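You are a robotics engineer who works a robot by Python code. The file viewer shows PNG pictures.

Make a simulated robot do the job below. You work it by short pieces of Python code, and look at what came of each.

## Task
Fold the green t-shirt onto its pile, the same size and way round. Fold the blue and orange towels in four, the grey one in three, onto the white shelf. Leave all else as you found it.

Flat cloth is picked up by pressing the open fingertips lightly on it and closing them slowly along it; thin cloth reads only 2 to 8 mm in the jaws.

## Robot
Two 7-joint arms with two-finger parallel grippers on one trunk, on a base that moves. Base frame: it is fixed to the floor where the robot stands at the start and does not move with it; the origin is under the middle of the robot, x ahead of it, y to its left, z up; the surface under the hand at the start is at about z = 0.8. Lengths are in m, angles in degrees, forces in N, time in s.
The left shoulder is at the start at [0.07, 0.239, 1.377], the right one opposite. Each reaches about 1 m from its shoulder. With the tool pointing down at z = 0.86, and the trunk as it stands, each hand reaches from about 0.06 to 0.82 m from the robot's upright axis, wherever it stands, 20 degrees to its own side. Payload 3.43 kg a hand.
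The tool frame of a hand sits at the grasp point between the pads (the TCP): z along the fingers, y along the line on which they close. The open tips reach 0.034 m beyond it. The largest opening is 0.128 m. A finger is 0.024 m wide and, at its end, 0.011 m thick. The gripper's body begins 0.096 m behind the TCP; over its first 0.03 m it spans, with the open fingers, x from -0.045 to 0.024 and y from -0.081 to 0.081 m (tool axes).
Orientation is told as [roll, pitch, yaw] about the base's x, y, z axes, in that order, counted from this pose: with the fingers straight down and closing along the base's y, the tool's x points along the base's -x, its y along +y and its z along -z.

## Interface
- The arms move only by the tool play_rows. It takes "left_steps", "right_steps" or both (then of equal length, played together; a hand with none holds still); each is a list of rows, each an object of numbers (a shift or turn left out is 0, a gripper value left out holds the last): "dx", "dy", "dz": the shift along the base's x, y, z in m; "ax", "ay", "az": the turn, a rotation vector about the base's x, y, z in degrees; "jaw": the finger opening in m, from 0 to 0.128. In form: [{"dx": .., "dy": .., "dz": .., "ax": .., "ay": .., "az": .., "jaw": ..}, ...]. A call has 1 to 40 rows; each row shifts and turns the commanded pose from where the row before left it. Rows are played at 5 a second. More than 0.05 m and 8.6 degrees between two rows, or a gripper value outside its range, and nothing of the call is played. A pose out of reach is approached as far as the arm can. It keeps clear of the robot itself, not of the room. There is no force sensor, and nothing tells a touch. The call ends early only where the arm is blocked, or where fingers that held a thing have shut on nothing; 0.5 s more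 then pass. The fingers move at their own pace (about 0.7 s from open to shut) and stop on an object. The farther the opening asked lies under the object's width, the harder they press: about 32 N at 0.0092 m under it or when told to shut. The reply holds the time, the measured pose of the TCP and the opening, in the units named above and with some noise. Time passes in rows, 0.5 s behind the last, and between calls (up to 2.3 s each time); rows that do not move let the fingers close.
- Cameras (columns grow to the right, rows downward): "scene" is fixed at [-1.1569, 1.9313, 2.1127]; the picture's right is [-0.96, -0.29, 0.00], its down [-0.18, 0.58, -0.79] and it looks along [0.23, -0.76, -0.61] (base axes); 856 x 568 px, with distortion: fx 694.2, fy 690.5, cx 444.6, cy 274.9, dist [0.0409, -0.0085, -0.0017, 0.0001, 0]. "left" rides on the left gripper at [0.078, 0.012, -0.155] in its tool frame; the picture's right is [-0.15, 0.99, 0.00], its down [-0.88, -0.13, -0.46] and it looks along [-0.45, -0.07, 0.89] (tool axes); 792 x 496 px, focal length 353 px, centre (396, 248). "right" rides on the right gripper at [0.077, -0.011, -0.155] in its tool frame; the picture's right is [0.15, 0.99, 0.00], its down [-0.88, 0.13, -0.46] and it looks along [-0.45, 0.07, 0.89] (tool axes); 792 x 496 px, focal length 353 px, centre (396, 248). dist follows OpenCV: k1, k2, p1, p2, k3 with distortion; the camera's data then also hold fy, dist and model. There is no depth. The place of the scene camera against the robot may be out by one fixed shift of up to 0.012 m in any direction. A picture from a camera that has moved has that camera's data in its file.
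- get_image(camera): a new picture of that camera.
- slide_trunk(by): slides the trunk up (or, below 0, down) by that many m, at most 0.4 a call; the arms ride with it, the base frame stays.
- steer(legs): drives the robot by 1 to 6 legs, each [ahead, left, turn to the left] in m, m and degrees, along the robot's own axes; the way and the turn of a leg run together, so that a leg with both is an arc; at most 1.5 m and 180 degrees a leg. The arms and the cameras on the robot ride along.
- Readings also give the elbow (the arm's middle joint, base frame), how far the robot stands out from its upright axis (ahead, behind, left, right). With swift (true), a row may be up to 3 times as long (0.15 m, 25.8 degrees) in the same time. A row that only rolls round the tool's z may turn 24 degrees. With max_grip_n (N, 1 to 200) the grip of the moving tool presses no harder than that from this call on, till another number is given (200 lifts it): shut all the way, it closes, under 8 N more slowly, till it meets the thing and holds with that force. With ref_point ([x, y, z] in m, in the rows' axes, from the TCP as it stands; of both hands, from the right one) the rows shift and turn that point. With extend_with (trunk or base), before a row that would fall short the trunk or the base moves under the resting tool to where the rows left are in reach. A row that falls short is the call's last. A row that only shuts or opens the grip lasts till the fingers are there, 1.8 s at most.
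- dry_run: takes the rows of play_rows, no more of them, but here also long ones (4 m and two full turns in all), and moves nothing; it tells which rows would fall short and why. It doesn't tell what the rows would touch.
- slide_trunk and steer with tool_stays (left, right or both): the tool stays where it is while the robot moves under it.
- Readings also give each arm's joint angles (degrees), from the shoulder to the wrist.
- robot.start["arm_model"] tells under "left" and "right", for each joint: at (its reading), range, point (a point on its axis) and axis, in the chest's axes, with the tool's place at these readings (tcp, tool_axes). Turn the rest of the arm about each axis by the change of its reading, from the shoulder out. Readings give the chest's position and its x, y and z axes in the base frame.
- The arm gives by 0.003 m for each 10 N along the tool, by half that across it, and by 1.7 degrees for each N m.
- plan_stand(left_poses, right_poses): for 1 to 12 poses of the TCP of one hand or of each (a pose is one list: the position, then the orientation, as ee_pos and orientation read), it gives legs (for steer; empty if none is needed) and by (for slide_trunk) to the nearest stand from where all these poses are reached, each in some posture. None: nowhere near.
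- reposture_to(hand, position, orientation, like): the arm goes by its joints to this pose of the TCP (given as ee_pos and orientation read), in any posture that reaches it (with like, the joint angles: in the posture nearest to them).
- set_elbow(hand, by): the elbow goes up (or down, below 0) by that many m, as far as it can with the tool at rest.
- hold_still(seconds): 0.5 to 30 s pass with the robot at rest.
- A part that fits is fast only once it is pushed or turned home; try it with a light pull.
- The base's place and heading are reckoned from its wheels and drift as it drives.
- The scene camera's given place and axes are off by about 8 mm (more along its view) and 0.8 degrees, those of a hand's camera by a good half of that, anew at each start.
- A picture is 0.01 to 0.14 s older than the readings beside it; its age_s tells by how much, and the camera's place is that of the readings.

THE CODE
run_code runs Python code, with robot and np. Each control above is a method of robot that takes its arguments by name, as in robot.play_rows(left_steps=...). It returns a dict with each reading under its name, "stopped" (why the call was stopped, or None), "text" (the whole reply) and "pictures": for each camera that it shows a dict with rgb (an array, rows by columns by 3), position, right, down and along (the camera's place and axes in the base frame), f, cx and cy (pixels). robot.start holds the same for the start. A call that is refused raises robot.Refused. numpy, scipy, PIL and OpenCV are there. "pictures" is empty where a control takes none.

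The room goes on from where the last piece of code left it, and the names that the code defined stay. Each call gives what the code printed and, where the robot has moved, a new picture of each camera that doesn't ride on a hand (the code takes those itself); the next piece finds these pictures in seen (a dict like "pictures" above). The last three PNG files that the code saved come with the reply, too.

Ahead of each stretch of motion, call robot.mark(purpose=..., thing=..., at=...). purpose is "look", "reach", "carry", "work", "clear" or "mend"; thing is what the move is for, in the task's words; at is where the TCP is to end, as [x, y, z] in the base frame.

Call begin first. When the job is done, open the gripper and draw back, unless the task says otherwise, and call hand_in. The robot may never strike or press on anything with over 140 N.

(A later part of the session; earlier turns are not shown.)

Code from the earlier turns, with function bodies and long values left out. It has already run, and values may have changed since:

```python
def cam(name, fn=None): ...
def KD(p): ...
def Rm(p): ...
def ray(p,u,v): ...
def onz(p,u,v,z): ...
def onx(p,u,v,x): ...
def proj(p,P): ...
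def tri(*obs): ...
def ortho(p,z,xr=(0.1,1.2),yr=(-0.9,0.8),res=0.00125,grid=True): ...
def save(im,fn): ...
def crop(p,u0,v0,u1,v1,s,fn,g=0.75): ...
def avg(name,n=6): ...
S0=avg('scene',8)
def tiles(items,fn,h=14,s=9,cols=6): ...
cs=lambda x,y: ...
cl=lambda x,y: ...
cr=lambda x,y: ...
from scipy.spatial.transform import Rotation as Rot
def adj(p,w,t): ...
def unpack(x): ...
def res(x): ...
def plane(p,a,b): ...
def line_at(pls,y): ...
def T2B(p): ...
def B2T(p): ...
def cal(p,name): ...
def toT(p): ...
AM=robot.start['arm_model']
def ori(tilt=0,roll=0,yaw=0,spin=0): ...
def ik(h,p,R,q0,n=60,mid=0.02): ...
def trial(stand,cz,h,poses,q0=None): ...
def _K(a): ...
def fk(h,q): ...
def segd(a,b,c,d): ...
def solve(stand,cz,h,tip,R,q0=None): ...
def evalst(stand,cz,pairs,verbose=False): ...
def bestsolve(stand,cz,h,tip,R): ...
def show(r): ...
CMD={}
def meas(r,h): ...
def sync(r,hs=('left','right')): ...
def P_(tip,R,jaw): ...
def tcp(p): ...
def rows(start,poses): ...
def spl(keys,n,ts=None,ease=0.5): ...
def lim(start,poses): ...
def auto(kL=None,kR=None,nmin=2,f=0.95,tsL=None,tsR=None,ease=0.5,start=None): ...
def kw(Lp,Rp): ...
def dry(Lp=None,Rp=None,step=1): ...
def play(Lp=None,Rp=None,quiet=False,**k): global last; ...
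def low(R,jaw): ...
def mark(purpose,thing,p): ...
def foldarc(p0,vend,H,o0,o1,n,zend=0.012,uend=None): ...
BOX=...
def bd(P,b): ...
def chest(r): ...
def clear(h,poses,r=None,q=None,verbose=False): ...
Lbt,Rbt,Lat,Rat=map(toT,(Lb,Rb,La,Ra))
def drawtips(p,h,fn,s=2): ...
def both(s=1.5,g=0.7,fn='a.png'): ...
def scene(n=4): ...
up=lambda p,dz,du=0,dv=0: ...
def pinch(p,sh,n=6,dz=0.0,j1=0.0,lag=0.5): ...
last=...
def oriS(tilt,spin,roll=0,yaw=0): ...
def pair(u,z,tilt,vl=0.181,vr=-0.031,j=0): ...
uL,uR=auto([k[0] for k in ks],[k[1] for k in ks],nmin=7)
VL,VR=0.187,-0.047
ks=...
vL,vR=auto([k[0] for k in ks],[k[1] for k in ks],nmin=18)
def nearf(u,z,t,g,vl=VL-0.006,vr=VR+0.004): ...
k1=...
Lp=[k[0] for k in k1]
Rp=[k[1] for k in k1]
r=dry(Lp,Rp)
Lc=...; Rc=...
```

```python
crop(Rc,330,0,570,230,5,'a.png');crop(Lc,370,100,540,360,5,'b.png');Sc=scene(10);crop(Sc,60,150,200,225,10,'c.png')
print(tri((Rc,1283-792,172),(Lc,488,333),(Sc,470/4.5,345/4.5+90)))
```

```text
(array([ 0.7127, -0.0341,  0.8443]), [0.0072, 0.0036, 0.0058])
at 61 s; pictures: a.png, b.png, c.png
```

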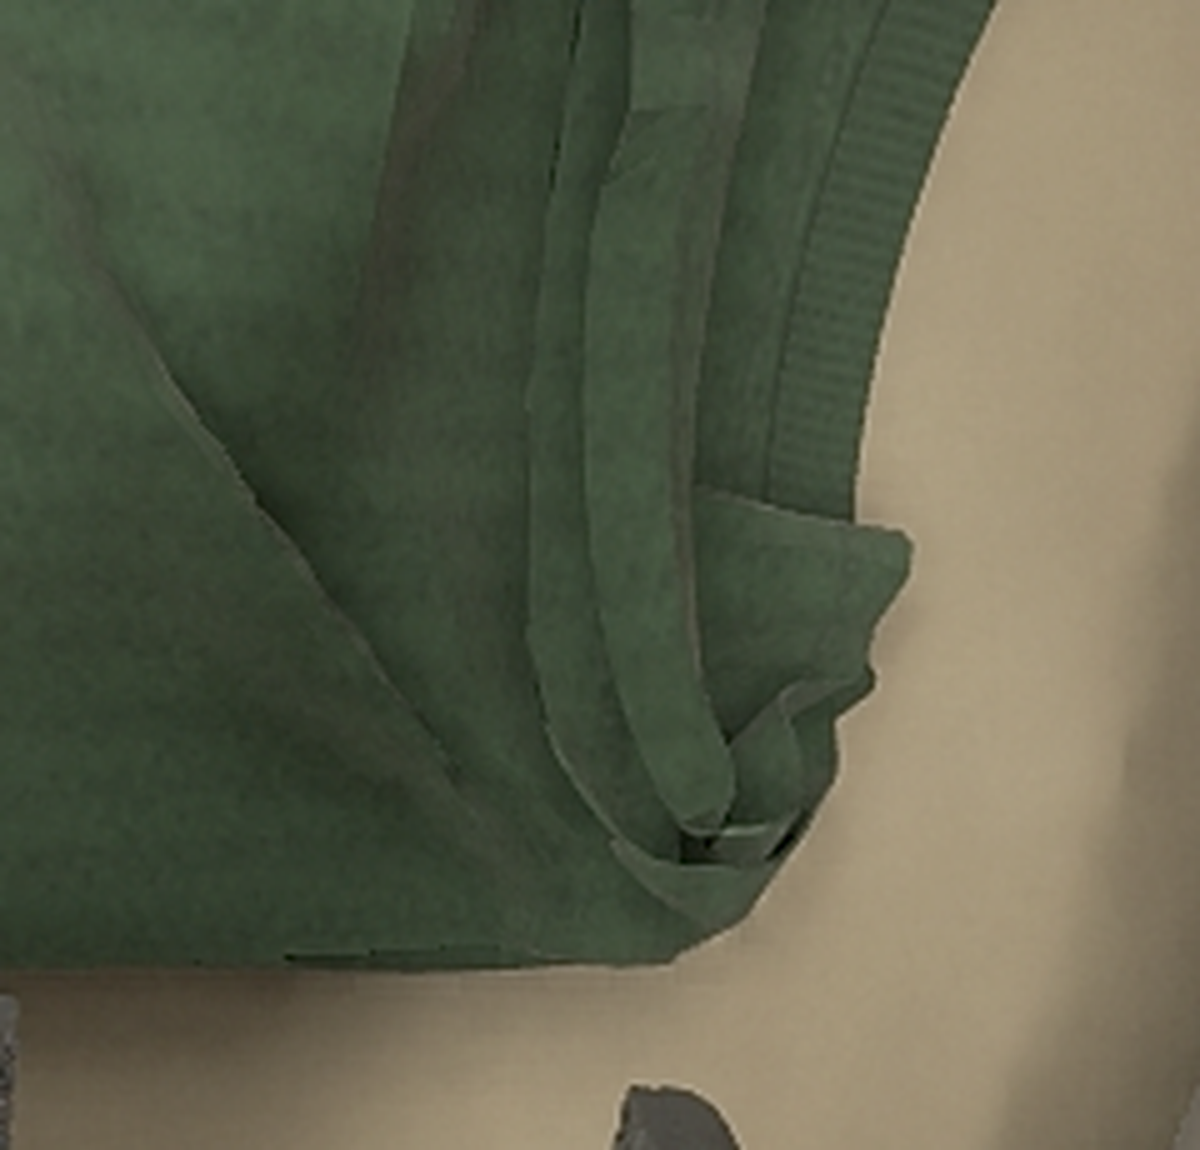

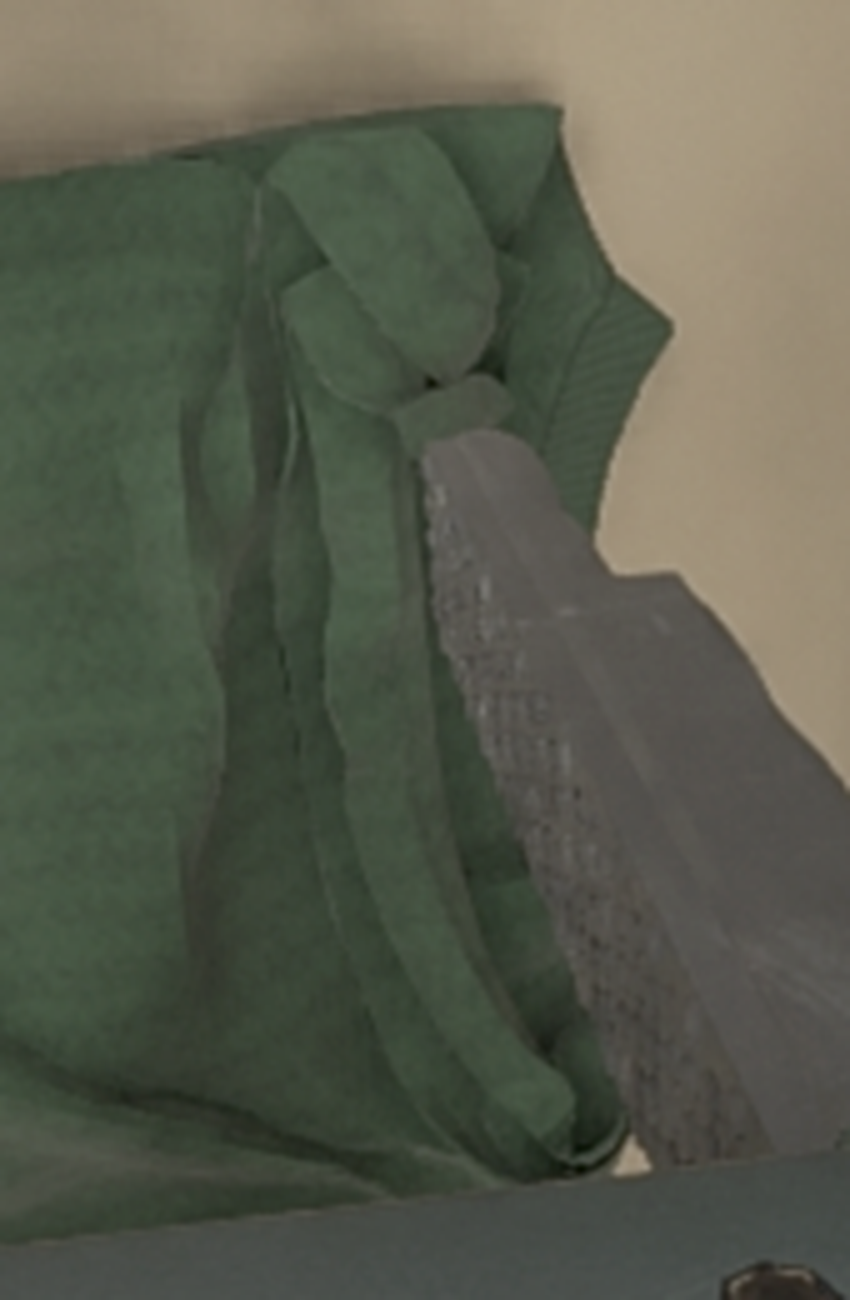

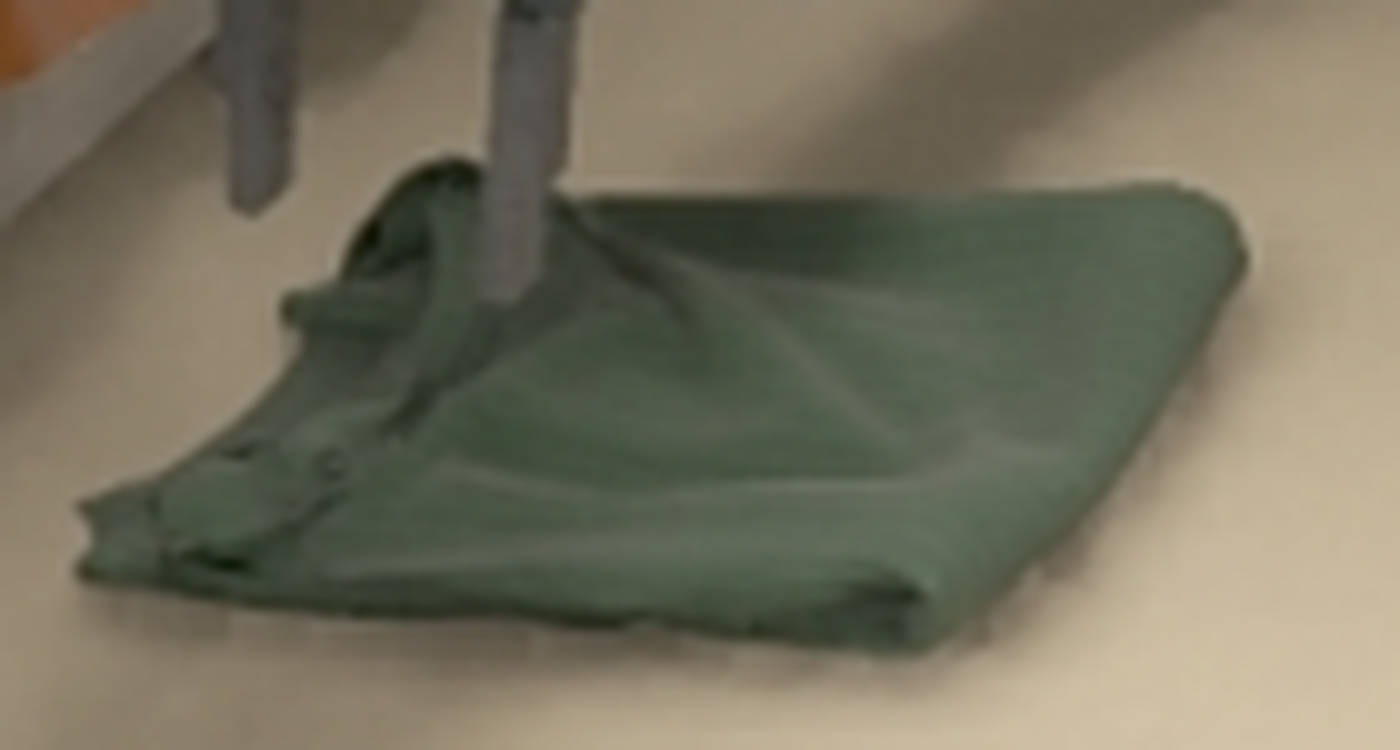

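```python
import pickle
Sx=scene(8); crop(Sx,100,0,440,310,4,'a.png',g=0.6); crop(S0,100,0,440,310,4,'b.png',g=0.6)
for z in (1.15,1.2,1.25,1.3): print(z,[onz(Sx,*uv,z).round(3) for uv in [(218,19),(428,27),(428,8)]])
print('leg',onz(Sx,304,277,0).round(3), 'left cam pos',Lc['position'])
```

```text
1.15 [array([ 0.497, -0.791,  1.15 ]), array([-0.397, -0.817,  1.15 ]), array([-0.366, -1.073,  1.15 ])]
1.2 [array([ 0.432, -0.64 ,  1.2  ]), array([-0.416, -0.664,  1.2  ]), array([-0.386, -0.907,  1.2  ])]
1.25 [array([ 0.366, -0.488,  1.25 ]), array([-0.435, -0.511,  1.25 ]), array([-0.407, -0.74 ,  1.25 ])]
1.3 [array([ 0.3  , -0.336,  1.3  ]), array([-0.454, -0.358,  1.3  ]), array([-0.428, -0.574,  1.3  ])]
leg [ 0.191 -0.513  0.   ] left cam pos [0.53879938 0.25529116 1.1225083 ]
at 61 s; pictures: a.png, b.png
```

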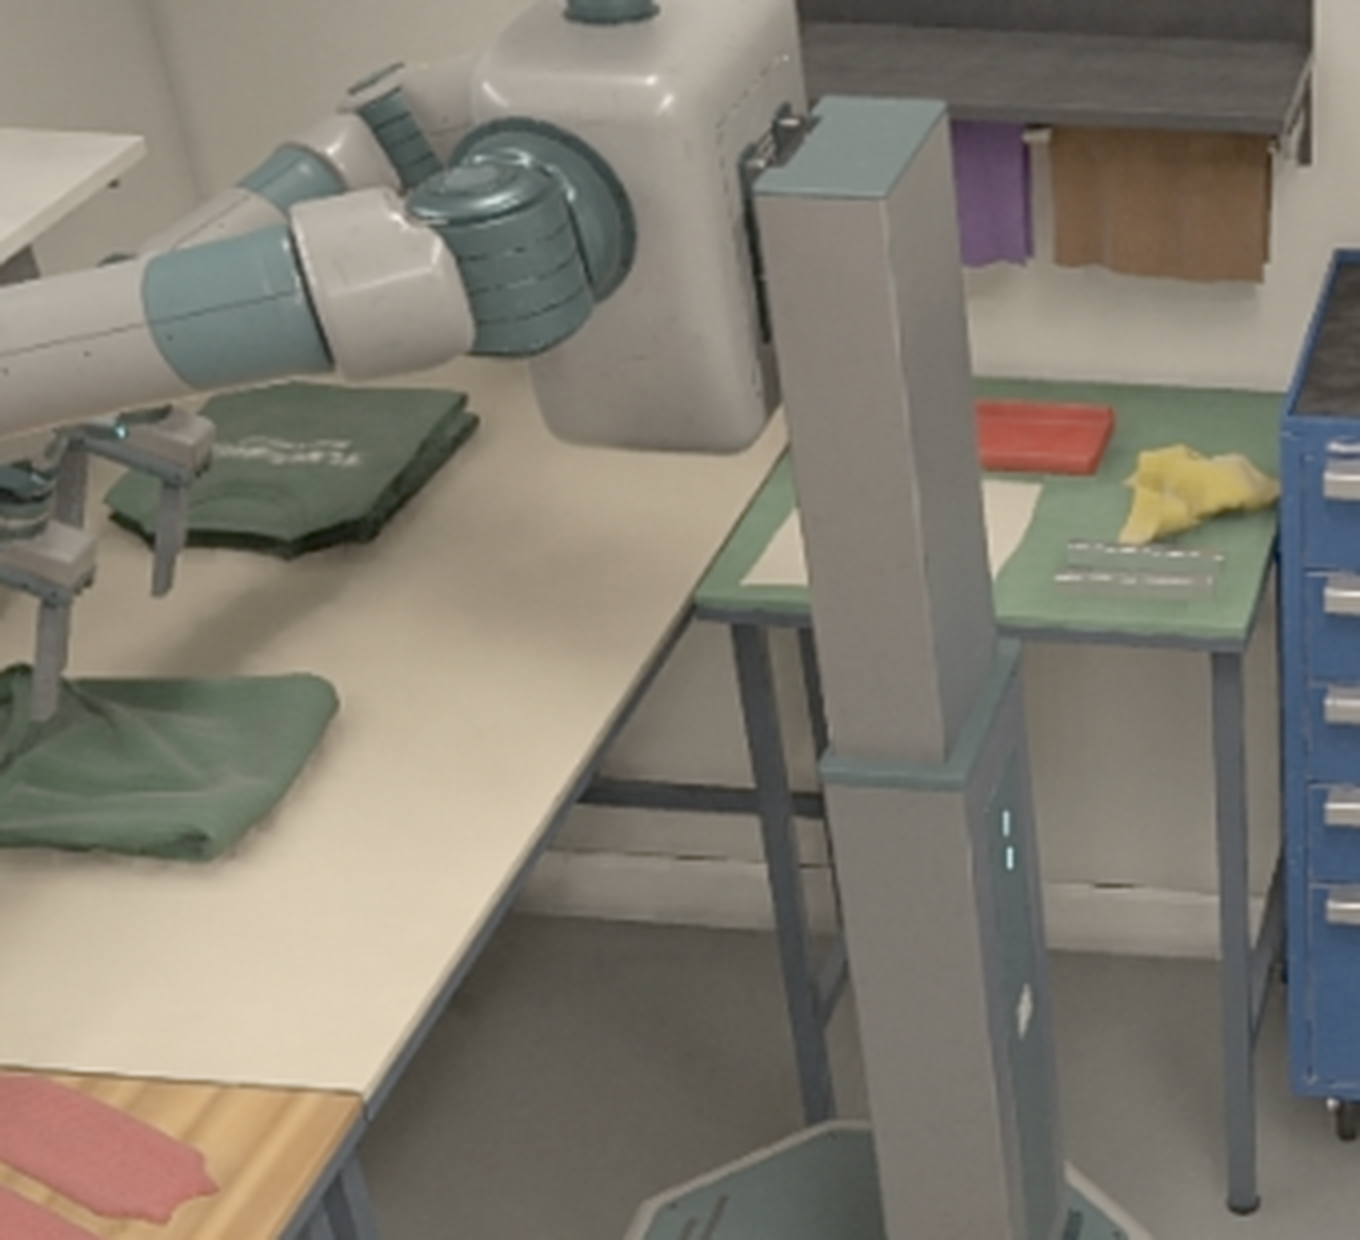

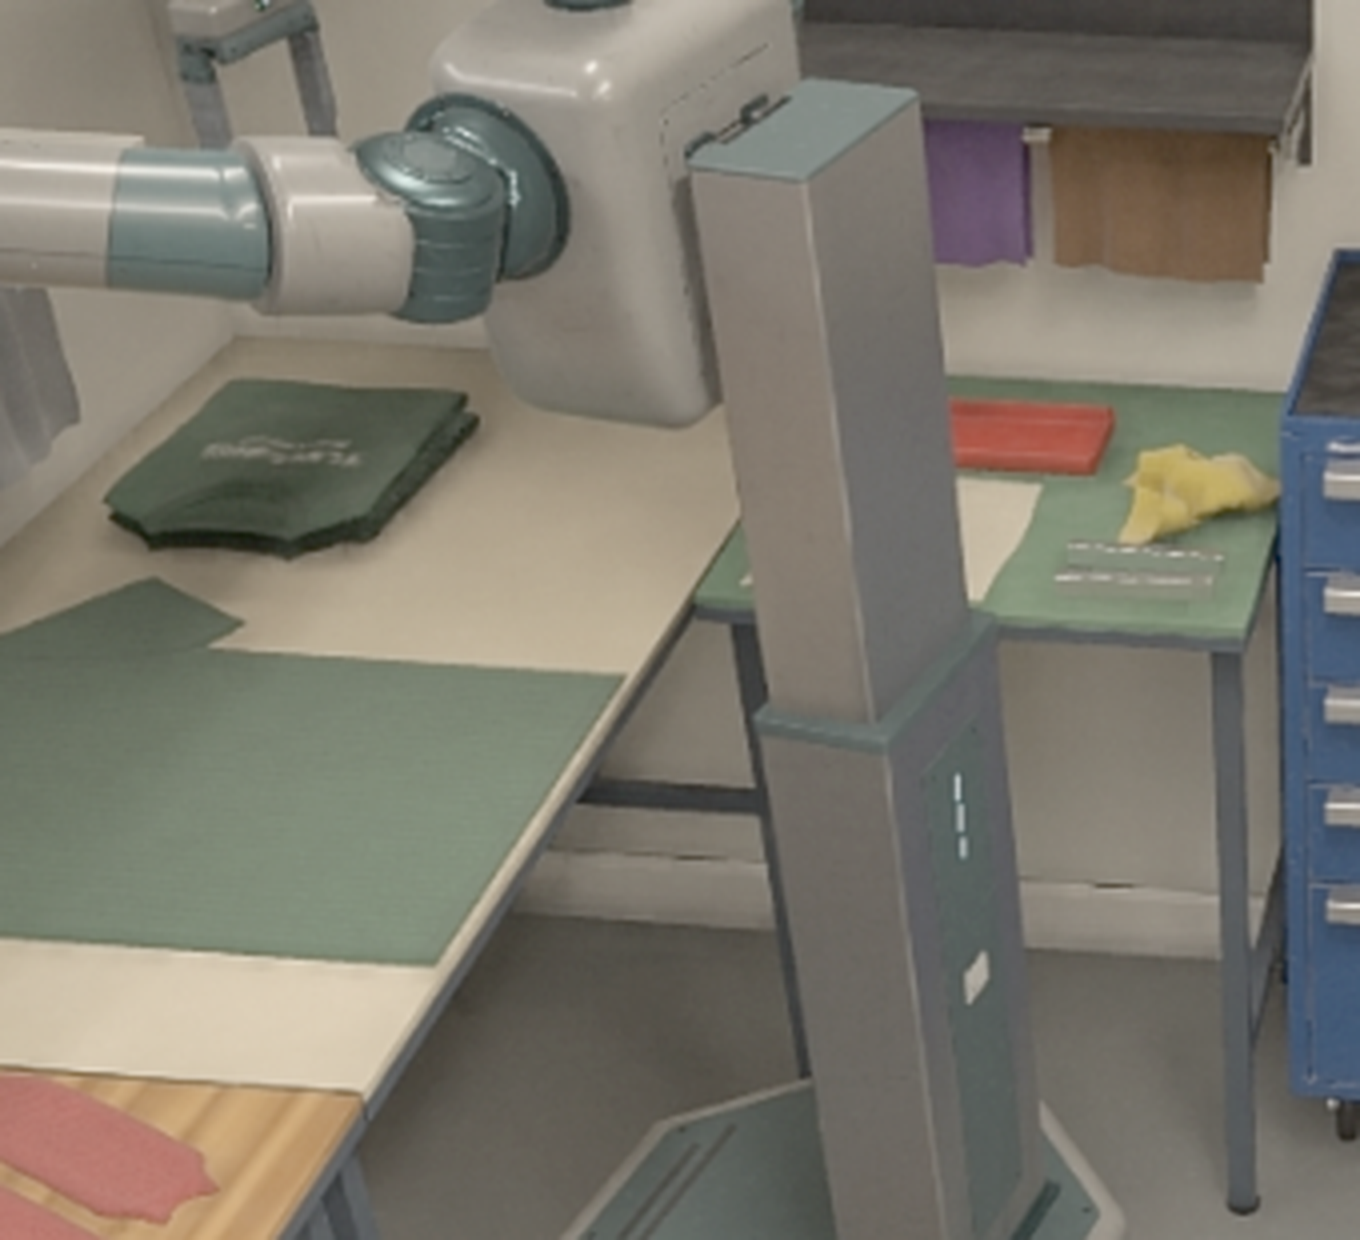

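```python
BOX['dark']=([-0.42,-0.9,1.17],[0.45,-0.635,1.21]); BOX['dtow']=([-0.4,-0.85,0.95],[0.42,-0.72,1.17]); BOX['wtow']=([0.748,-0.345,0.935],[0.82,0.47,1.19])
def armparts(ch,p,R):
    t=np.linspace(0,1,8)[:,None]
    return {'upper':(ch[0]+(ch[1]-ch[0])*t,0.06),'fore':(ch[1]+(ch[2]-ch[1])*t,0.055),'hand':(ch[2]+(p-0.12*R[:,2]-ch[2])*t,0.045),
          'body':(np.array([p+R@[x,y,z] for x in(-0.045,0.024) for y in(-0.081,0.081) for z in(-0.096,-0.13)]),0),'cam':((p+R@[0.078,0,-0.155])[None],0.028)}
def simpath(stand,cz,h,poses,q0,skip=()):
    Rs=Rot.from_euler('z',stand[2],degrees=True).as_matrix(); o=np.array([stand[0],stand[1],cz]); q=np.array(q0,float)
    rg=np.array(AM[h]['range']); mm=(99,);cc=(9,);chs=[];qs=[]
    for i,ps in enumerate(poses):
        tip,R=ps[:2]; p=np.array(tip)-0.034*R[:,2]
        q,e,ea,pts=ik(h,Rs.T@(p-o),Rs.T@R,q,n=25 if i==0 else 14,mid=0.03)
        mg=np.minimum(q-rg[:,0],rg[:,1]-q); mg[3]=min(q[3]-25,rg[3,1]-q[3]); m=mg.min() if e<0.003 and ea<1 else -10-100*e
        if m<mm[0]: mm=(round(float(m)),int(mg.argmin())+1,i)
        ch=np.array([pts[1],pts[3],pts[5]])@Rs.T+o; chs.append(np.vstack([ch,p]));qs.append(q)
        for n,(P,rad) in armparts(ch,p,R).items():
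            for bn,b in BOX.items():
                if bn in skip: continue
                d=bd(P,b).min()-rad
                if d<cc[0]: cc=(round(float(d),3),n,bn,i)
    return mm,cc,np.array(chs),np.array(qs)
def simboth(stand,cz,Lp,Rp,qL=None,qR=None,skip=()):
    a=simpath(stand,cz,'left',Lp,last['left_joint angles'] if qL is None else qL,skip); b=simpath(stand,cz,'right',Rp,last['right_joint angles'] if qR is None else qR,skip)
    d=min(segd(x[i],x[i+1],y[j],y[j+1]) for x,y in zip(a[2],b[2]) for i in range(3) for j in range(3))
    return a,b,round(float(d),3)
def Dkeys(sL,sR,ye=-15):
    # rigid bar through both pinches: centre, bar yaw (0: left hand ahead), tilt toward the cloth side
    def k(c,yaw,t,hy=0):
        d=0.1125*np.array([np.cos(np.radians(yaw)),np.sin(np.radians(yaw)),0])
        return [P_(np.array(c)+s*d,ori(0,-t,yaw+hy,sp),0) for s,sp in ((1,sL),(-1,sR))]
    return [k([0.5675,-0.03,0.80],0,-8),k([0.50,-0.04,0.87],5,0),k([0.42,-0.05,1.0],25,10),k([0.44,-0.22,1.08],55,35),k([0.58,-0.48,1.085],85,60,ye/2),k([0.70,-0.55,1.08],90,72,ye),k([0.79,-0.55,1.07],90,75,ye),k([0.72,-0.55,0.99],90,68,ye),k([0.58,-0.55,0.855],90,60,ye)]
for sL,sR in [(0,-180),(-180,-180)]:
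    K=Dkeys(sL,sR); Lp=[K[0][0]]+spl([k[0] for k in K],16,np.arange(9),0);Rp=[K[0][1]]+spl([k[1] for k in K],16,np.arange(9),0)
    qL=[70,20,-100,90,60,-60,70 if sL==0 else -110]; qR=[60,20,-90,100,-120,70,90]
    for st in [(0,-0.03,-35),(0,-0.03,-20),(-0.05,-0.05,-25),(0.05,0,-30),(0.05,0,-45)]:
        for cz in (1.25,1.38):
            a,b,d=simboth(st,cz,Lp,Rp,qL,qR); print(sL,st,cz,a[0],a[1],b[0],b[1],d)
```

```text
0 (0, -0.03, -35) 1.25 (-19, 6, 7) (-0.027, 'upper', 'white', 6) (-10, 5, 16) (-0.06, 'upper', 'dark', 10) 0.214
0 (0, -0.03, -35) 1.38 (-16, 4, 6) (-0.023, 'fore', 'white', 0) (-11, 5, 9) (-0.032, 'fore', 'dark', 9) 0.217
0 (0, -0.03, -20) 1.25 (-15, 6, 7) (0.004, 'body', 'white', 12) (-14, 4, 6) (-0.06, 'upper', 'dark', 10) 0.203
0 (0, -0.03, -20) 1.38 (-11, 6, 7) (0.004, 'body', 'white', 12) (-14, 4, 6) (-0.06, 'upper', 'dark', 10) 0.204
0 (-0.05, -0.05, -25) 1.25 (-13, 6, 7) (0.004, 'body', 'white', 12) (-11, 5, 16) (-0.056, 'upper', 'dark', 10) 0.2
0 (-0.05, -0.05, -25) 1.38 (2, 7, 6) (0.004, 'body', 'white', 12) (-12, 5, 9) (-0.042, 'upper', 'dark', 10) 0.194
0 (0.05, 0, -30) 1.25 (-21, 6, 7) (-0.06, 'upper', 'white', 6) (-15, 4, 6) (-0.06, 'upper', 'dark', 10) 0.194
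0 (0.05, 0, -30) 1.38 (-16, 6, 7) (-0.039, 'fore', 'white', 0) (-15, 4, 6) (-0.034, 'fore', 'dark', 9) 0.195
0 (0.05, 0, -45) 1.25 (-23, 4, 7) (-0.06, 'upper', 'white', 2) (3, 4, 6) (-0.041, 'upper', 'dark', 9) 0.182
0 (0.05, 0, -45) 1.38 (-24, 4, 5) (-0.055, 'fore', 'white', 0) (-10, 5, 9) (-0.015, 'fore', 'dark', 10) 0.211
-180 (0, -0.03, -35) 1.25 (-17, 4, 6) (-0.028, 'cam', 'wtow', 0) (-10, 5, 16) (-0.06, 'upper', 'dark', 10) 0.214
-180 (0, -0.03, -35) 1.38 (-17, 4, 6) (-0.028, 'cam', 'wtow', 0) (-11, 5, 9) (-0.032, 'fore', 'dark', 9) 0.217
-180 (0, -0.03, -20) 1.25 (2, 4, 6) (-0.028, 'cam', 'wtow', 0) (-14, 4, 6) (-0.06, 'upper', 'dark', 10) 0.202
-180 (0, -0.03, -20) 1.38 (3, 4, 6) (-0.028, 'cam', 'wtow', 0) (-14, 4, 6) (-0.06, 'upper', 'dark', 10) 0.204
-180 (-0.05, -0.05, -25) 1.25 (3, 4, 6) (-0.028, 'cam', 'wtow', 0) (-11, 5, 16) (-0.056, 'upper', 'dark', 10) 0.2
-180 (-0.05, -0.05, -25) 1.38 (4, 4, 6) (-0.028, 'cam', 'wtow', 0) (-12, 5, 9) (-0.042, 'upper', 'dark', 10) 0.195
-180 (0.05, 0, -30) 1.25 (-16, 4, 5) (-0.044, 'upper', 'white', 2) (-15, 4, 6) (-0.06, 'upper', 'dark', 10) 0.19
-180 (0.05, 0, -30) 1.38 (-16, 4, 5) (-0.04, 'fore', 'white', 0) (-15, 4, 6) (-0.034, 'fore', 'dark', 9) 0.195
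-180 (0.05, 0, -45) 1.25 (-21, 4, 5) (-0.06, 'upper', 'white', 2) (3, 4, 6) (-0.041, 'upper', 'dark', 9) 0.182
-180 (0.05, 0, -45) 1.38 (-24, 4, 5) (-0.055, 'fore', 'white', 0) (-10, 5, 9) (-0.015, 'fore', 'dark', 10) 0.211
at 61 s; pictures: none, as the robot has not moved
```

```python
def ikfree(h,p,R,q,n=8,ns=0,prev=None):
    q=np.array(q,float)
    for it in range(n):
        P,Rc,pts,axs=fk(h,q)
        e=np.r_[p-P,0.3*Rot.from_matrix(R@Rc.T).as_rotvec()]
        J=np.vstack([np.cross(axs,P-pts).T,0.3*axs.T])
        dq=J.T@np.linalg.solve(J@J.T+1e-5*np.eye(6),e)
        m=np.abs(dq).max()
        if m>0.3:dq*=0.3/m
        q=q+np.degrees(dq)
        if np.linalg.norm(e)<2e-4: break
    return q,np.linalg.norm(e),pts,J
def swivel(stand,cz,h,pose,q0,steps=14,ds=10):
    Rs=Rot.from_euler('z',stand[2],degrees=True).as_matrix(); o=np.array([stand[0],stand[1],cz]); tip,R=pose[:2]; p=np.array(tip)-0.034*R[:,2]
    pc,Rc=Rs.T@(p-o),Rs.T@R; rg=np.array(AM[h]['range'])
    q,e,pts,J=ikfree(h,pc,Rc,q0,40)
    if e>0.002: return [],q0
    out=[]; n0=np.linalg.svd(J)[2][-1]
    for sg in (1,-1):
        qq=q.copy(); nv=n0*sg
        for k in range(steps):
            if k or sg<0: qq=qq+nv*ds
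            qq,e,pts,J=ikfree(h,pc,Rc,qq); n=np.linalg.svd(J)[2][-1]; nv=n*np.sign(n@nv)
            mg=np.minimum(qq-rg[:,0],rg[:,1]-qq); mg[3]=min(qq[3]-25,rg[3,1]-qq[3])
            ch=np.array([pts[1],pts[3],pts[5]])@Rs.T+o
            cc=min((bd(P,b).min()-rad,nm,bn) for nm,(P,rad) in armparts(ch,p,R).items() if nm in('upper','fore') for bn,b in BOX.items())
            out.append((ch[1].round(2),round(float(mg.min())),int(mg.argmin())+1,round(float(cc[0]),3),cc[2],qq.copy()))
    out.sort(key=lambda r:r[0][2]); return out,q
def corridor(stand,cz,h,poses,q0,cmin=0.025):
    res=[]
    for ps in poses:
        out,q0=swivel(stand,cz,h,ps,q0)
        ok=[r for r in out if r[1]>=3 and r[3]>=cmin]
        res.append('%.2f-%.2f'%(ok[0][0][2],ok[-1][0][2]) if ok else ('X(%s)'%(max(((min(r[1]/100,r[3]),r[1:5]) for r in out))[1],) if out else 'far'))
    return res
K=Dkeys(0,-180)
for st in [(-0.052,0.084,0),(0,-0.03,-20),(-0.05,-0.05,-20),(-0.08,-0.03,-25),(-0.05,0.0,-35)]:
    for cz in (1.2,1.38):
        print(st,cz); print('  L',corridor(st,cz,'left',[k[0] for k in K],[70,20,-100,90,60,-60,70])); print('  R',corridor(st,cz,'right',[k[1] for k in K],[60,20,-90,100,-120,70,90]))
```

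```text
(-0.052, 0.084, 0) 1.2
  L ['far', "X((19, 2, 0.009, 'white'))", '1.11-1.48', '1.09-1.53', "X((-18, 2, 0.229, 'white'))", 'far', 'far', 'far', 'far']
  R ['0.93-1.30', '1.05-1.39', "X((0, 4, 0.295, 'white'))", "X((-8, 4, 0.2, 'dark'))", '1.28-1.36', "X((32, 5, -0.015, 'dark'))", '1.01-1.05', '0.97-1.13', '1.04-1.11']
(-0.052, 0.084, 0) 1.38
  L ['far', "X((13, 2, 0.009, 'white'))", '1.12-1.52', '1.06-1.33', "X((-20, 2, 0.228, 'white'))", 'far', 'far', 'far', 'far']
  R ['0.98-1.33', '1.05-1.39', "X((2, 4, 0.282, 'white'))", "X((-9, 4, 0.249, 'dark'))", "X((-4, 5, 0.038, 'dark'))", "X((7, 5, -0.015, 'dark'))", "X((3, 5, 0.014, 'dark'))", "X((7, 5, 0.022, 'dark'))", "X((-31, 5, 0.05, 'dark'))"]
(0, -0.03, -20) 1.2
  L ["X((35, 6, 0.013, 'wtow'))", "X((30, 6, 0.009, 'white'))", '1.11-1.43', "X((-2, 7, 0.022, 'white'))", "X((2, 2, 0.101, 'table'))", '0.98-1.11', '0.99-1.11', '0.94-1.04', '0.89-0.94']
  R ['0.93-1.34', '1.04-1.42', '1.22-1.56', "X((-3, 4, 0.294, 'dark'))", '0.92-0.96', "X((13, 5, -0.015, 'dark'))", '0.96-0.99', '0.90-1.01', '0.84-0.95']
(0, -0.03, -20) 1.38
  L ["X((40, 6, 0.013, 'wtow'))", "X((35, 6, 0.009, 'white'))", '1.11-1.48', '1.13-1.21', '1.04-1.14', '1.08-1.14', '1.11-1.15', '1.08-1.11', '1.04-1.04']
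  R ['1.01-1.34', '1.04-1.39', '1.23-1.51', "X((-4, 4, 0.336, 'dark'))", "X((0, 5, -0.01, 'dark'))", "X((2, 5, -0.015, 'dark'))", "X((2, 5, 0.011, 'dark'))", '1.10-1.10', "X((-2, 5, 0.059, 'dark'))"]
(-0.05, -0.05, -20) 1.2
  L ["X((36, 6, 0.013, 'wtow'))", "X((38, 3, 0.009, 'white'))", '1.09-1.42', '1.13-1.22', '0.96-1.11', '0.97-1.10', '1.00-1.12', '0.95-1.06', '0.89-0.96']
  R ['0.93-1.30', '1.03-1.38', '1.22-1.54', '1.31-1.59', '0.92-0.96', "X((11, 5, -0.015, 'dark'))", '1.00-1.01', '0.94-1.03', '0.84-0.93']
(-0.05, -0.05, -20) 1.38
  L ["X((33, 6, 0.013, 'wtow'))", "X((42, 6, 0.009, 'white'))", '1.11-1.49', '1.10-1.27', '1.04-1.14', '1.08-1.14', '1.13-1.16', '1.09-1.12', '1.04-1.05']
  R ['1.03-1.31', '1.04-1.39', '1.21-1.52', '1.33-1.60', "X((7, 5, -0.004, 'dark'))", "X((1, 5, -0.015, 'dark'))", "X((2, 5, 0.013, 'dark'))", '1.10-1.10', "X((1, 5, 0.063, 'dtow'))"]
(-0.08, -0.03, -25) 1.2
  L ["X((36, 6, 0.013, 'wtow'))", "X((38, 3, 0.009, 'white'))", '1.10-1.41', '1.14-1.27', '0.95-1.11', '0.98-1.12', '1.01-1.12', '0.96-1.06', '0.89-0.96']
  R ['0.94-1.27', '1.04-1.36', '1.20-1.52', '1.29-1.57', '0.95-1.38', "X((16, 5, -0.015, 'dark'))", '1.06-1.07', '0.98-1.08', '0.86-1.01']
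(-0.08, -0.03, -25) 1.38
  L ["X((28, 4, 0.013, 'wtow'))", "X((43, 6, 0.009, 'white'))", '1.11-1.48', '1.10-1.28', '1.04-1.15', '1.09-1.15', '1.15-1.17', '1.10-1.13', '1.05-1.05']
  R ['1.06-1.26', '1.04-1.36', '1.23-1.52', '1.27-1.60', '1.09-1.09', "X((8, 5, -0.015, 'dark'))", 'far', '1.14-1.17', '1.06-1.09']
(-0.05, 0.0, -35) 1.2
  L ["X((35, 6, 0.013, 'wtow'))", "X((32, 6, 0.009, 'white'))", '1.10-1.37', "X((-2, 7, 0.023, 'white'))", '0.95-0.95', '0.96-1.10', '0.98-1.10', '0.93-1.04', '0.89-0.94']
  R ['0.95-1.22', '1.04-1.32', '1.20-1.51', '1.25-1.58', '0.96-1.40', "X((25, 5, -0.015, 'dark'))", "X((-7, 4, 0.029, 'dark'))", '1.01-1.13', '0.88-1.07']
(-0.05, 0.0, -35) 1.38
  L ["X((40, 6, 0.013, 'wtow'))", "X((34, 6, 0.009, 'white'))", '1.11-1.46', "X((1, 4, 0.123, 'white'))", '1.03-1.13', '1.07-1.13', '1.10-1.14', '1.07-1.10', '1.02-1.03']
  R ['1.06-1.22', '1.04-1.32', '1.20-1.47', '1.24-1.61', '1.09-1.33', "X((20, 5, -0.015, 'dark'))", 'far', 'far', '1.08-1.14']
at 61 s; pictures: none, as the robot has not moved
```

```python
def lay(v,sp,yaw,t0=88):
    return [P_([u,v,z],ori(t,0,yaw,sp),0) for u,z,t in [(0.70,1.09,t0),(0.79,1.07,t0),(0.69,0.97,70),(0.58,0.855,52)]]
def bodyclear(poses):
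    c=(9,)
    for tip,R,_ in poses:
        p=tip-0.034*R[:,2]; w=tip-0.27*R[:,2]
        for nm,(P,rad) in armparts([w,w,w],p,R).items():
            for bn,b in BOX.items(): c=min(c,(round(float(bd(P,b).min()-rad),3),nm,bn))
    return c
for sp in (90,-90):
    for yaw in (-10,-25): print(sp,yaw,bodyclear(lay(-0.438,sp,yaw)),bodyclear(lay(-0.663,sp,yaw)))
for st in [(-0.05,-0.05,-20),(-0.08,-0.03,-25),(-0.03,-0.03,-30),(-0.05,0.0,-35)]:
    for cz in (1.1,1.2,1.28):
        print(st,cz)
        for sp in (90,-90):
            print('  L',sp,corridor(st,cz,'left',lay(-0.438,sp,-15),[70,0,-70,70,120,-50,70 if sp==90 else -60]),'  R',corridor(st,cz,'right',lay(-0.663,sp,-25),[50,20,-60,90,-120,40,-150 if sp==90 else 0]))
```

```text
90 -10 (0.039, 'body', 'white') (-0.022, 'cam', 'dtow')
90 -25 (0.038, 'body', 'white') (0.021, 'cam', 'dtow')
-90 -10 (0.04, 'body', 'white') (0.013, 'upper', 'dark')
-90 -25 (0.038, 'body', 'white') (0.051, 'upper', 'dark')
(-0.05, -0.05, -20) 1.1
  L 90 ['0.90-1.02', '0.92-1.03', '0.89-1.01', '0.90-0.95']   R ["X((-14, 5, -0.011, 'dtow'))", "X((-12, 5, 0.044, 'dark'))", "X((-1, 3, -0.012, 'dark'))", "X((-5, 3, -0.05, 'dark'))"]
  L -90 ['0.90-1.30', '0.92-1.24', '0.88-1.27', '0.89-1.24']   R ["X((-14, 5, 0.054, 'dtow'))", "X((-12, 5, 0.039, 'dark'))", "X((1, 5, 0.019, 'dtow'))", '0.84-0.89']
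(-0.05, -0.05, -20) 1.2
  L 90 ['0.93-1.05', '0.97-1.03', '0.93-1.02', '0.89-0.98']   R ["X((-20, 5, 0.032, 'dark'))", "X((-17, 5, 0.045, 'dark'))", "X((-7, 5, -0.051, 'dark'))", "X((0, 3, -0.047, 'dark'))"]
  L -90 ['0.93-1.33', '0.97-1.26', '0.93-1.29', '0.90-1.24']   R ["X((-13, 5, 0.047, 'table'))", "X((-17, 5, 0.102, 'table'))", "X((-7, 5, 0.023, 'dtow'))", '0.93-0.97']
(-0.05, -0.05, -20) 1.28
  L 90 ['0.98-1.06', '1.03-1.06', '0.98-1.05', '0.95-1.01']   R ["X((-22, 5, 0.032, 'dark'))", "X((-19, 5, 0.048, 'dark'))", "X((-16, 5, -0.022, 'dark'))", "X((-5, 5, -0.054, 'dark'))"]
  L -90 ['0.98-1.34', '1.03-1.28', '0.98-1.29', '0.95-1.25']   R ["X((-11, 5, 0.056, 'dark'))", "X((-16, 5, 0.102, 'dark'))", "X((-15, 5, 0.079, 'dark'))", "X((1, 5, 0.034, 'dtow'))"]
(-0.08, -0.03, -25) 1.1
  L 90 ['0.89-1.03', '0.93-1.03', '0.89-1.02', '0.89-0.96']   R ["X((-13, 5, 0.013, 'dark'))", "X((-11, 5, 0.063, 'dark'))", "X((4, 3, 0.011, 'dark'))", "X((0, 3, -0.022, 'dark'))"]
  L -90 ['0.89-1.28', '0.93-1.22', '0.89-1.26', '0.90-1.25']   R ["X((-13, 5, 0.056, 'dark'))", "X((-11, 5, 0.064, 'dark'))", '0.98-1.08', '0.86-0.94']
(-0.08, -0.03, -25) 1.2
  L 90 ['0.94-1.04', '0.98-1.04', '0.93-1.03', '0.90-0.98']   R ["X((-19, 5, 0.043, 'dark'))", "X((-16, 5, 0.063, 'dark'))", "X((-4, 5, -0.029, 'dark'))", "X((0, 3, -0.014, 'dark'))"]
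  L -90 ['0.94-1.31', '0.98-1.25', '0.93-1.27', '0.90-1.26']   R ["X((-12, 5, 0.056, 'dark'))", "X((-16, 5, 0.101, 'dark'))", "X((-4, 5, 0.054, 'dark'))", '0.93-1.03']
(-0.08, -0.03, -25) 1.28
  L 90 ['0.99-1.05', '1.04-1.07', '0.99-1.05', '0.96-1.02']   R ["X((-21, 5, 0.043, 'dark'))", "X((-19, 5, 0.066, 'dark'))", "X((-14, 5, -0.005, 'dark'))", "X((-2, 5, -0.015, 'dark'))"]
  L -90 ['0.99-1.32', '1.04-1.26', '0.99-1.28', '0.96-1.26']   R ["X((-9, 5, 0.056, 'dark'))", "X((-20, 5, 0.093, 'dark'))", "X((-13, 5, 0.075, 'dark'))", '1.03-1.07']
(-0.03, -0.03, -30) 1.1
  L 90 ['0.89-1.03', '0.89-1.00', '0.90-0.99', '0.90-0.93']   R ["X((-13, 5, 0.01, 'dark'))", "X((-13, 5, 0.059, 'dark'))", "X((1, 5, 0.006, 'dark'))", "X((0, 3, -0.025, 'dark'))"]
  L -90 ['0.90-1.31', '0.89-1.26', '0.90-1.29', '0.89-1.27']   R ["X((-12, 5, 0.056, 'dark'))", "X((-13, 5, 0.061, 'dark'))", '0.97-1.08', '0.85-0.93']
(-0.03, -0.03, -30) 1.2
  L 90 ['0.91-1.03', '0.93-1.02', '0.90-1.00', '0.89-0.94']   R ["X((-21, 5, 0.041, 'dark'))", "X((-18, 5, 0.057, 'dark'))", "X((-5, 5, -0.047, 'dark'))", "X((0, 3, -0.02, 'dark'))"]
  L -90 ['0.91-1.34', '0.93-1.29', '0.90-1.30', '0.89-1.28']   R ["X((-10, 5, 0.056, 'dark'))", "X((-13, 5, 0.102, 'dark'))", "X((-5, 5, 0.06, 'dtow'))", '0.92-1.03']
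(-0.03, -0.03, -30) 1.28
  L 90 ['0.96-1.04', '0.99-1.05', '0.95-1.03', '0.93-0.99']   R ["X((-23, 3, 0.044, 'dark'))", "X((-21, 5, 0.058, 'dark'))", "X((-15, 5, -0.023, 'dark'))", "X((-4, 5, -0.033, 'dark'))"]
  L -90 ['0.96-1.34', '0.99-1.30', '0.95-1.30', '0.93-1.27']   R ["X((-6, 5, 0.056, 'dark'))", "X((-10, 5, 0.098, 'dark'))", "X((-13, 5, 0.079, 'dark'))", '1.01-1.07']
(-0.05, 0.0, -35) 1.1
  L 90 ['0.89-1.04', '0.89-1.01', '0.89-0.99', '0.89-0.91']   R ["X((-13, 5, 0.031, 'dark'))", "X((-15, 5, 0.082, 'dark'))", '1.19-1.22', "X((3, 3, 0.011, 'dark'))"]
  L -90 ['0.89-1.31', '0.90-1.25', '0.90-1.27', '0.89-1.25']   R ["X((-10, 5, 0.056, 'dark'))", "X((-15, 5, 0.091, 'dark'))", '0.95-1.22', '0.86-1.08']
(-0.05, 0.0, -35) 1.2
  L 90 ['0.92-1.04', '0.94-1.03', '0.91-1.01', '0.89-0.96']   R ["X((-22, 5, 0.052, 'dark'))", "X((-20, 5, 0.08, 'dark'))", "X((-2, 5, 0.014, 'dark'))", "X((3, 3, 0.011, 'dark'))"]
  L -90 ['0.92-1.32', '0.95-1.27', '0.91-1.30', '0.89-1.26']   R ["X((-6, 5, 0.056, 'dark'))", "X((-4, 5, 0.096, 'dark'))", "X((0, 5, 0.066, 'dark'))", '0.93-1.09']
(-0.05, 0.0, -35) 1.28
  L 90 ['0.97-1.05', '1.00-1.04', '0.96-1.03', '0.94-1.00']   R ["X((-24, 5, 0.05, 'dark'))", 'far', "X((-12, 5, 0.03, 'dark'))", "X((1, 5, 0.013, 'dark'))"]
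  L -90 ['0.97-1.34', '1.00-1.29', '0.96-1.30', '0.94-1.27']   R ["X((-1, 5, 0.056, 'dark'))", 'far', "X((-8, 5, 0.079, 'dark'))", '1.00-1.11']
at 61 s; pictures: none, as the robot has not moved
```

```python
def lay(v,sp,yaw,t0=75,t1=50):
    return [P_([u,v+dv,z],ori(t,0,yaw,sp),0) for u,dv,z,t in [(0.66,0.06,1.09,t0),(0.785,0,1.07,t0),(0.69,0,0.97,(t0+t1)/2),(0.58,0,0.855,t1)]]
for t0 in (65,78):
  for yl,yr in [(-25,-40),(-35,-50)]:
    print('=====',t0,yl,yr,bodyclear(lay(-0.438,-90,yl,t0)[1:]),bodyclear(lay(-0.655,-90,yr,t0)),bodyclear(lay(-0.655,90,yr,t0)))
    for st in [(-0.1,-0.05,-20),(-0.1,-0.03,-30),(-0.05,0.0,-35)]:
        for cz in (1.2,1.32):
            print(st,cz,'L',corridor(st,cz,'left',lay(-0.438,-90,yl,t0),[70,0,-70,70,120,-50,-60]),'  R',corridor(st,cz,'right',lay(-0.655,-90,yr,t0),[50,20,-60,90,-100,40,0]))
```

```text
===== 65 -25 -40 (0.0, 'body', 'white') (0.056, 'cam', 'white') (0.067, 'cam', 'dark')
(-0.1, -0.05, -20) 1.2 L ['0.96-1.43', '1.05-1.30', '0.97-1.31', '0.90-1.27']   R ['1.30-1.38', '1.16-1.26', '1.09-1.28', '1.04-1.06']
(-0.1, -0.05, -20) 1.32 L ['1.01-1.45', '1.12-1.34', '1.05-1.32', '0.99-1.27']   R ['1.29-1.41', '1.24-1.29', '1.26-1.32', "X((4, 3, 0.02, 'dark'))"]
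(-0.1, -0.03, -30) 1.2 L ['0.96-1.42', '1.02-1.33', '0.95-1.31', '0.89-1.26']   R ['1.15-1.37', 'far', '1.10-1.25', '1.04-1.24']
(-0.1, -0.03, -30) 1.32 L ['1.00-1.44', '1.09-1.37', '1.02-1.34', '0.97-1.28']   R ['1.27-1.39', 'far', '1.19-1.26', '1.14-1.25']
(-0.05, 0.0, -35) 1.2 L ['0.97-1.44', '1.00-1.35', '0.93-1.33', '0.89-1.27']   R ['1.15-1.38', 'far', '1.10-1.26', '1.01-1.25']
(-0.05, 0.0, -35) 1.32 L ['0.99-1.45', '1.06-1.38', '1.00-1.34', '0.96-1.27']   R ['1.27-1.40', 'far', '1.19-1.28', '1.14-1.27']
===== 65 -35 -50 (-0.005, 'hand', 'white') (0.027, 'cam', 'white') (0.03, 'upper', 'white')
(-0.1, -0.05, -20) 1.2 L ['0.95-1.43', "X((28, 2, 0.007, 'white'))", '0.96-1.31', '0.89-1.27']   R ['1.28-1.36', "X((-13, 4, 0.035, 'white'))", '1.12-1.28', '1.04-1.07']
(-0.1, -0.05, -20) 1.32 L ['1.01-1.45', "X((26, 2, 0.007, 'white'))", '1.04-1.33', '0.98-1.26']   R ['1.28-1.41', 'far', '1.21-1.29', '1.27-1.27']
(-0.1, -0.03, -30) 1.2 L ['0.94-1.42', "X((41, 2, 0.007, 'white'))", '0.94-1.32', '0.90-1.27']   R ['1.19-1.34', 'far', '1.13-1.23', '1.04-1.24']
(-0.1, -0.03, -30) 1.32 L ['0.99-1.44', "X((38, 4, 0.007, 'white'))", '1.01-1.33', '0.96-1.28']   R ['1.26-1.38', 'far', "X((-8, 4, 0.109, 'white'))", '1.14-1.25']
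(-0.05, 0.0, -35) 1.2 L ['0.93-1.42', "X((46, 2, 0.007, 'white'))", '0.92-1.34', '0.89-1.28']   R ['1.19-1.36', 'far', '1.12-1.25', '1.04-1.25']
(-0.05, 0.0, -35) 1.32 L ['0.98-1.46', "X((44, 2, 0.007, 'white'))", '0.99-1.35', '0.95-1.29']   R ['1.28-1.40', 'far', '1.19-1.26', '1.16-1.25']
===== 78 -25 -40 (0.012, 'body', 'white') (0.077, 'body', 'table') (0.07, 'cam', 'dtow')
(-0.1, -0.05, -20) 1.2 L ['0.91-1.39', '1.00-1.29', '0.94-1.29', '0.90-1.26']   R ['1.29-1.34', '1.20-1.25', '1.26-1.27', '1.04-1.06']
(-0.1, -0.05, -20) 1.32 L ['0.98-1.40', '1.08-1.31', '1.03-1.30', '0.99-1.26']   R ["X((2, 5, 0.103, 'dark'))", '1.25-1.26', '1.25-1.30', "X((6, 3, 0.017, 'dark'))"]
(-0.1, -0.03, -30) 1.2 L ['0.90-1.39', '0.97-1.30', '0.92-1.30', '0.89-1.28']   R ['1.26-1.33', 'far', '1.12-1.25', '1.04-1.24']
(-0.1, -0.03, -30) 1.32 L ['0.97-1.39', '1.05-1.33', '1.01-1.32', '0.97-1.28']   R ['1.35-1.35', 'far', '1.21-1.25', '1.13-1.26']
(-0.05, 0.0, -35) 1.2 L ['0.90-1.40', '0.95-1.33', '0.91-1.31', '0.89-1.29']   R ['1.29-1.35', "X((-3, 4, 0.085, 'white'))", '1.13-1.25', '1.01-1.24']
(-0.05, 0.0, -35) 1.32 L ['0.96-1.40', '1.02-1.34', '0.99-1.34', '0.96-1.29']   R ["X((2, 5, 0.135, 'dark'))", 'far', '1.23-1.28', '1.13-1.27']
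===== 78 -35 -50 (0.012, 'body', 'white') (0.044, 'upper', 'white') (0.044, 'upper', 'white')
(-0.1, -0.05, -20) 1.2 L ['0.91-1.39', '0.99-1.29', '0.93-1.30', '0.89-1.28']   R ['1.26-1.34', '1.18-1.21', '1.22-1.27', '1.06-1.08']
(-0.1, -0.05, -20) 1.32 L ['0.98-1.39', '1.07-1.31', '1.02-1.31', '0.98-1.28']   R ['1.33-1.37', 'far', '1.22-1.28', '1.27-1.28']
(-0.1, -0.03, -30) 1.2 L ['0.89-1.38', '0.96-1.30', '0.91-1.30', '0.89-1.27']   R ['1.23-1.32', 'far', '1.14-1.22', '1.06-1.24']
(-0.1, -0.03, -30) 1.32 L ['0.96-1.39', '1.04-1.34', '1.00-1.33', '0.96-1.29']   R ['1.30-1.35', 'far', "X((-1, 4, 0.123, 'white'))", '1.15-1.25']
(-0.05, 0.0, -35) 1.2 L ['0.89-1.38', '0.94-1.33', '0.89-1.32', '0.89-1.28']   R ['1.25-1.33', 'far', '1.14-1.25', '1.06-1.24']
(-0.05, 0.0, -35) 1.32 L ['0.95-1.40', '1.01-1.35', '0.98-1.33', '0.95-1.28']   R ['1.32-1.36', 'far', '1.21-1.25', '1.15-1.26']
at 61 s; pictures: none, as the robot has not moved
```

```python
# base outline from the right hand picture taken over the hem (top rim about z=0.2)
for z in (0.15,0.2,0.25):
    print(z,[(onz(Rbt,u,v,z)[:2]-[-0.052,0.084]).round(3) for u,v in [(232,123),(343,137),(431,71),(145,20)]],[(onz(Sx,u,v,z)[:2]-[-0.052,0.084]).round(3) for u,v in [(270,383),(325,392),(385,358),(243,345)]])
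print('leg',onz(Rbt,135,64,0).round(3))
def bar(c,beta,half,t,roll=(0,0),sp=-90,j=0):
    "beta: direction from right to left hand; t: tilt toward the leading side; roll: lean along the bar"
    d=half*np.array([np.cos(np.radians(beta)),np.sin(np.radians(beta)),0])
    return [P_(np.array(c)+s*d,Rot.from_euler('z',beta-90,degrees=True).as_matrix()@ori(t,r,0,sp),j) for s,r in ((1,roll[0]),(-1,roll[1]))]
def mk(K,n): return [K[0][0]]+spl([k[0] for k in K],n,np.arange(len(K)),0),[K[0][1]]+spl([k[1] for k in K],n,np.arange(len(K)),0)
K1=[bar([0.435,0.066,0.8],90,0.11,0),bar([0.45,0.06,1.0],85,0.11,0),bar([0.45,0.04,1.16],60,0.11,15),bar([0.46,0.0,1.15],20,0.11,15),bar([0.47,-0.15,1.0],10,0.11,0),bar([0.48,-0.32,0.83],10,0.11,-10)]
K2=[bar([0.58,-0.19,0.8],100,0.115,0,(-8,-15)),bar([0.56,-0.38,0.87],95,0.115,10,(-8,-15)),bar([0.62,-0.52,0.90],90,0.115,20,(-8,-15)),bar([0.77,-0.55,0.85],90,0.115,25,(-8,-15))]
for st in [(0,-0.03,-25),(0.04,-0.03,-28),(0.07,-0.02,-28),(0.07,-0.02,-20)]:
    for cz in (1.25,1.38):
        print(st,cz)
        for K in (K1,K2):
            print('   L',corridor(st,cz,'left',[k[0] for k in K],[70,20,-100,90,60,-60,-30]));print('   R',corridor(st,cz,'right',[k[1] for k in K],[60,20,-90,100,-120,70,0]))
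```

```text
0.15 [array([ 0.292, -0.152]), array([0.284, 0.105]), array([0.115, 0.285]), array([ 0.112, -0.327])] [array([0.129, 0.255]), array([-0.091,  0.278]), array([-0.284,  0.072]), array([0.301, 0.061])]
0.2 [array([ 0.286, -0.131]), array([0.279, 0.111]), array([0.12 , 0.281]), array([ 0.116, -0.297])] [array([0.107, 0.3  ]), array([-0.106,  0.323]), array([-0.295,  0.122]), array([0.275, 0.111])]
0.25 [array([ 0.281, -0.111]), array([0.274, 0.117]), array([0.125, 0.276]), array([ 0.121, -0.266])] [array([0.086, 0.346]), array([-0.122,  0.368]), array([-0.306,  0.172]), array([0.249, 0.162])]
leg [ 0.148 -0.371  0.   ]
(0, -0.03, -25) 1.25
   L ['1.02-1.24', "X((-2, 4, 0.107, 'blue'))", '1.26-1.38', '1.22-1.45', '1.30-1.48', '1.05-1.30']
   R ['0.96-1.30', '1.17-1.50', '1.37-1.63', '1.38-1.61', '1.16-1.56', '0.98-1.34']
   L ['0.93-1.16', '1.00-1.40', '0.99-1.37', "X((-5, 4, 0.045, 'white'))"]
   R ['1.00-1.29', '0.99-1.34', '1.02-1.05', 'far']
(0, -0.03, -25) 1.38
   L ['1.07-1.31', "X((2, 4, 0.137, 'white'))", "X((-4, 4, 0.229, 'white'))", '1.23-1.53', '1.17-1.50', '1.11-1.30']
   R ['1.02-1.28', '1.17-1.50', '1.38-1.67', '1.40-1.60', '1.17-1.57', '1.00-1.35']
   L ['0.97-1.26', '1.00-1.40', '1.09-1.38', 'far']
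   R ['1.10-1.29', '1.09-1.37', '1.11-1.12', 'far']
(0.04, -0.03, -28) 1.25
   L ["X((-4, 4, 0.125, 'blue'))", "X((-10, 4, 0.092, 'blue'))", "X((-3, 4, 0.117, 'blue'))", '1.24-1.43', '1.32-1.48', '1.04-1.13']
   R ['0.97-1.27', '1.16-1.51', '1.36-1.64', '1.38-1.63', '1.16-1.57', '0.97-1.34']
   L ['0.92-1.11', '1.01-1.40', '0.97-1.38', '1.04-1.15']
   R ['1.00-1.30', '0.99-1.35', '1.00-1.04', "X((-7, 4, 0.076, 'dark'))"]
(0.04, -0.03, -28) 1.38
   L ['1.10-1.29', "X((-6, 4, 0.137, 'white'))", "X((-12, 4, 0.171, 'blue'))", '1.22-1.50', '1.31-1.52', '1.07-1.20']
   R ['1.01-1.28', '1.18-1.50', '1.37-1.67', '1.38-1.54', '1.16-1.59', '1.00-1.35']
   L ['0.97-1.17', '0.99-1.40', '1.06-1.39', "X((-7, 4, 0.033, 'white'))"]
   R ['1.09-1.31', '1.08-1.38', '1.10-1.11', 'far']
(0.07, -0.02, -28) 1.25
   L ["X((-7, 4, 0.135, 'blue'))", "X((-15, 4, 0.1, 'blue'))", "X((-8, 4, 0.129, 'blue'))", '1.29-1.45', '1.35-1.50', '1.06-1.10']
   R ['0.96-1.27', '1.15-1.53', '1.36-1.65', '1.39-1.64', '1.16-1.58', '0.97-1.34']
   L ['0.93-1.09', '1.02-1.40', '0.97-1.39', '1.03-1.14']
   R ['1.01-1.32', '0.99-1.36', '0.99-1.04', '1.08-1.23']
(0.07, -0.02, -28) 1.38
   L ['1.09-1.28', "X((-11, 4, 0.131, 'white'))", "X((-17, 4, 0.214, 'blue'))", "X((-1, 4, 0.163, 'white'))", '1.34-1.53', '1.06-1.16']
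   R ['1.00-1.28', '1.17-1.50', '1.36-1.69', '1.38-1.54', '1.18-1.58', '0.99-1.34']
   L ['0.96-1.14', '0.99-1.39', '1.05-1.39', '1.16-1.19']
   R ['1.07-1.31', '1.06-1.38', '1.08-1.11', 'far']
(0.07, -0.02, -20) 1.25
   L ["X((-4, 4, 0.157, 'blue'))", "X((-11, 6, 0.094, 'blue'))", "X((-4, 4, 0.229, 'white'))", '1.27-1.52', '1.32-1.51', '1.06-1.14']
   R ['0.98-1.33', '1.15-1.55', '1.38-1.65', '1.37-1.64', '1.14-1.59', '0.96-1.31']
   L ['0.94-1.11', '1.00-1.42', '1.00-1.36', '1.10-1.18']
   R ['1.00-1.32', '1.00-1.36', '0.96-1.03', '1.04-1.11']
(0.07, -0.02, -20) 1.38
   L ['1.04-1.28', "X((-7, 4, 0.134, 'white'))", "X((-13, 4, 0.229, 'white'))", '1.24-1.58', '1.33-1.54', '1.09-1.22']
   R ['0.99-1.32', '1.16-1.55', '1.36-1.71', '1.39-1.66', '1.16-1.56', '1.00-1.34']
   L ['0.96-1.15', '1.00-1.39', '1.08-1.36', 'far']
   R ['1.05-1.31', '1.05-1.38', '1.07-1.08', '1.16-1.27']
at 61 s; pictures: none, as the robot has not moved
```

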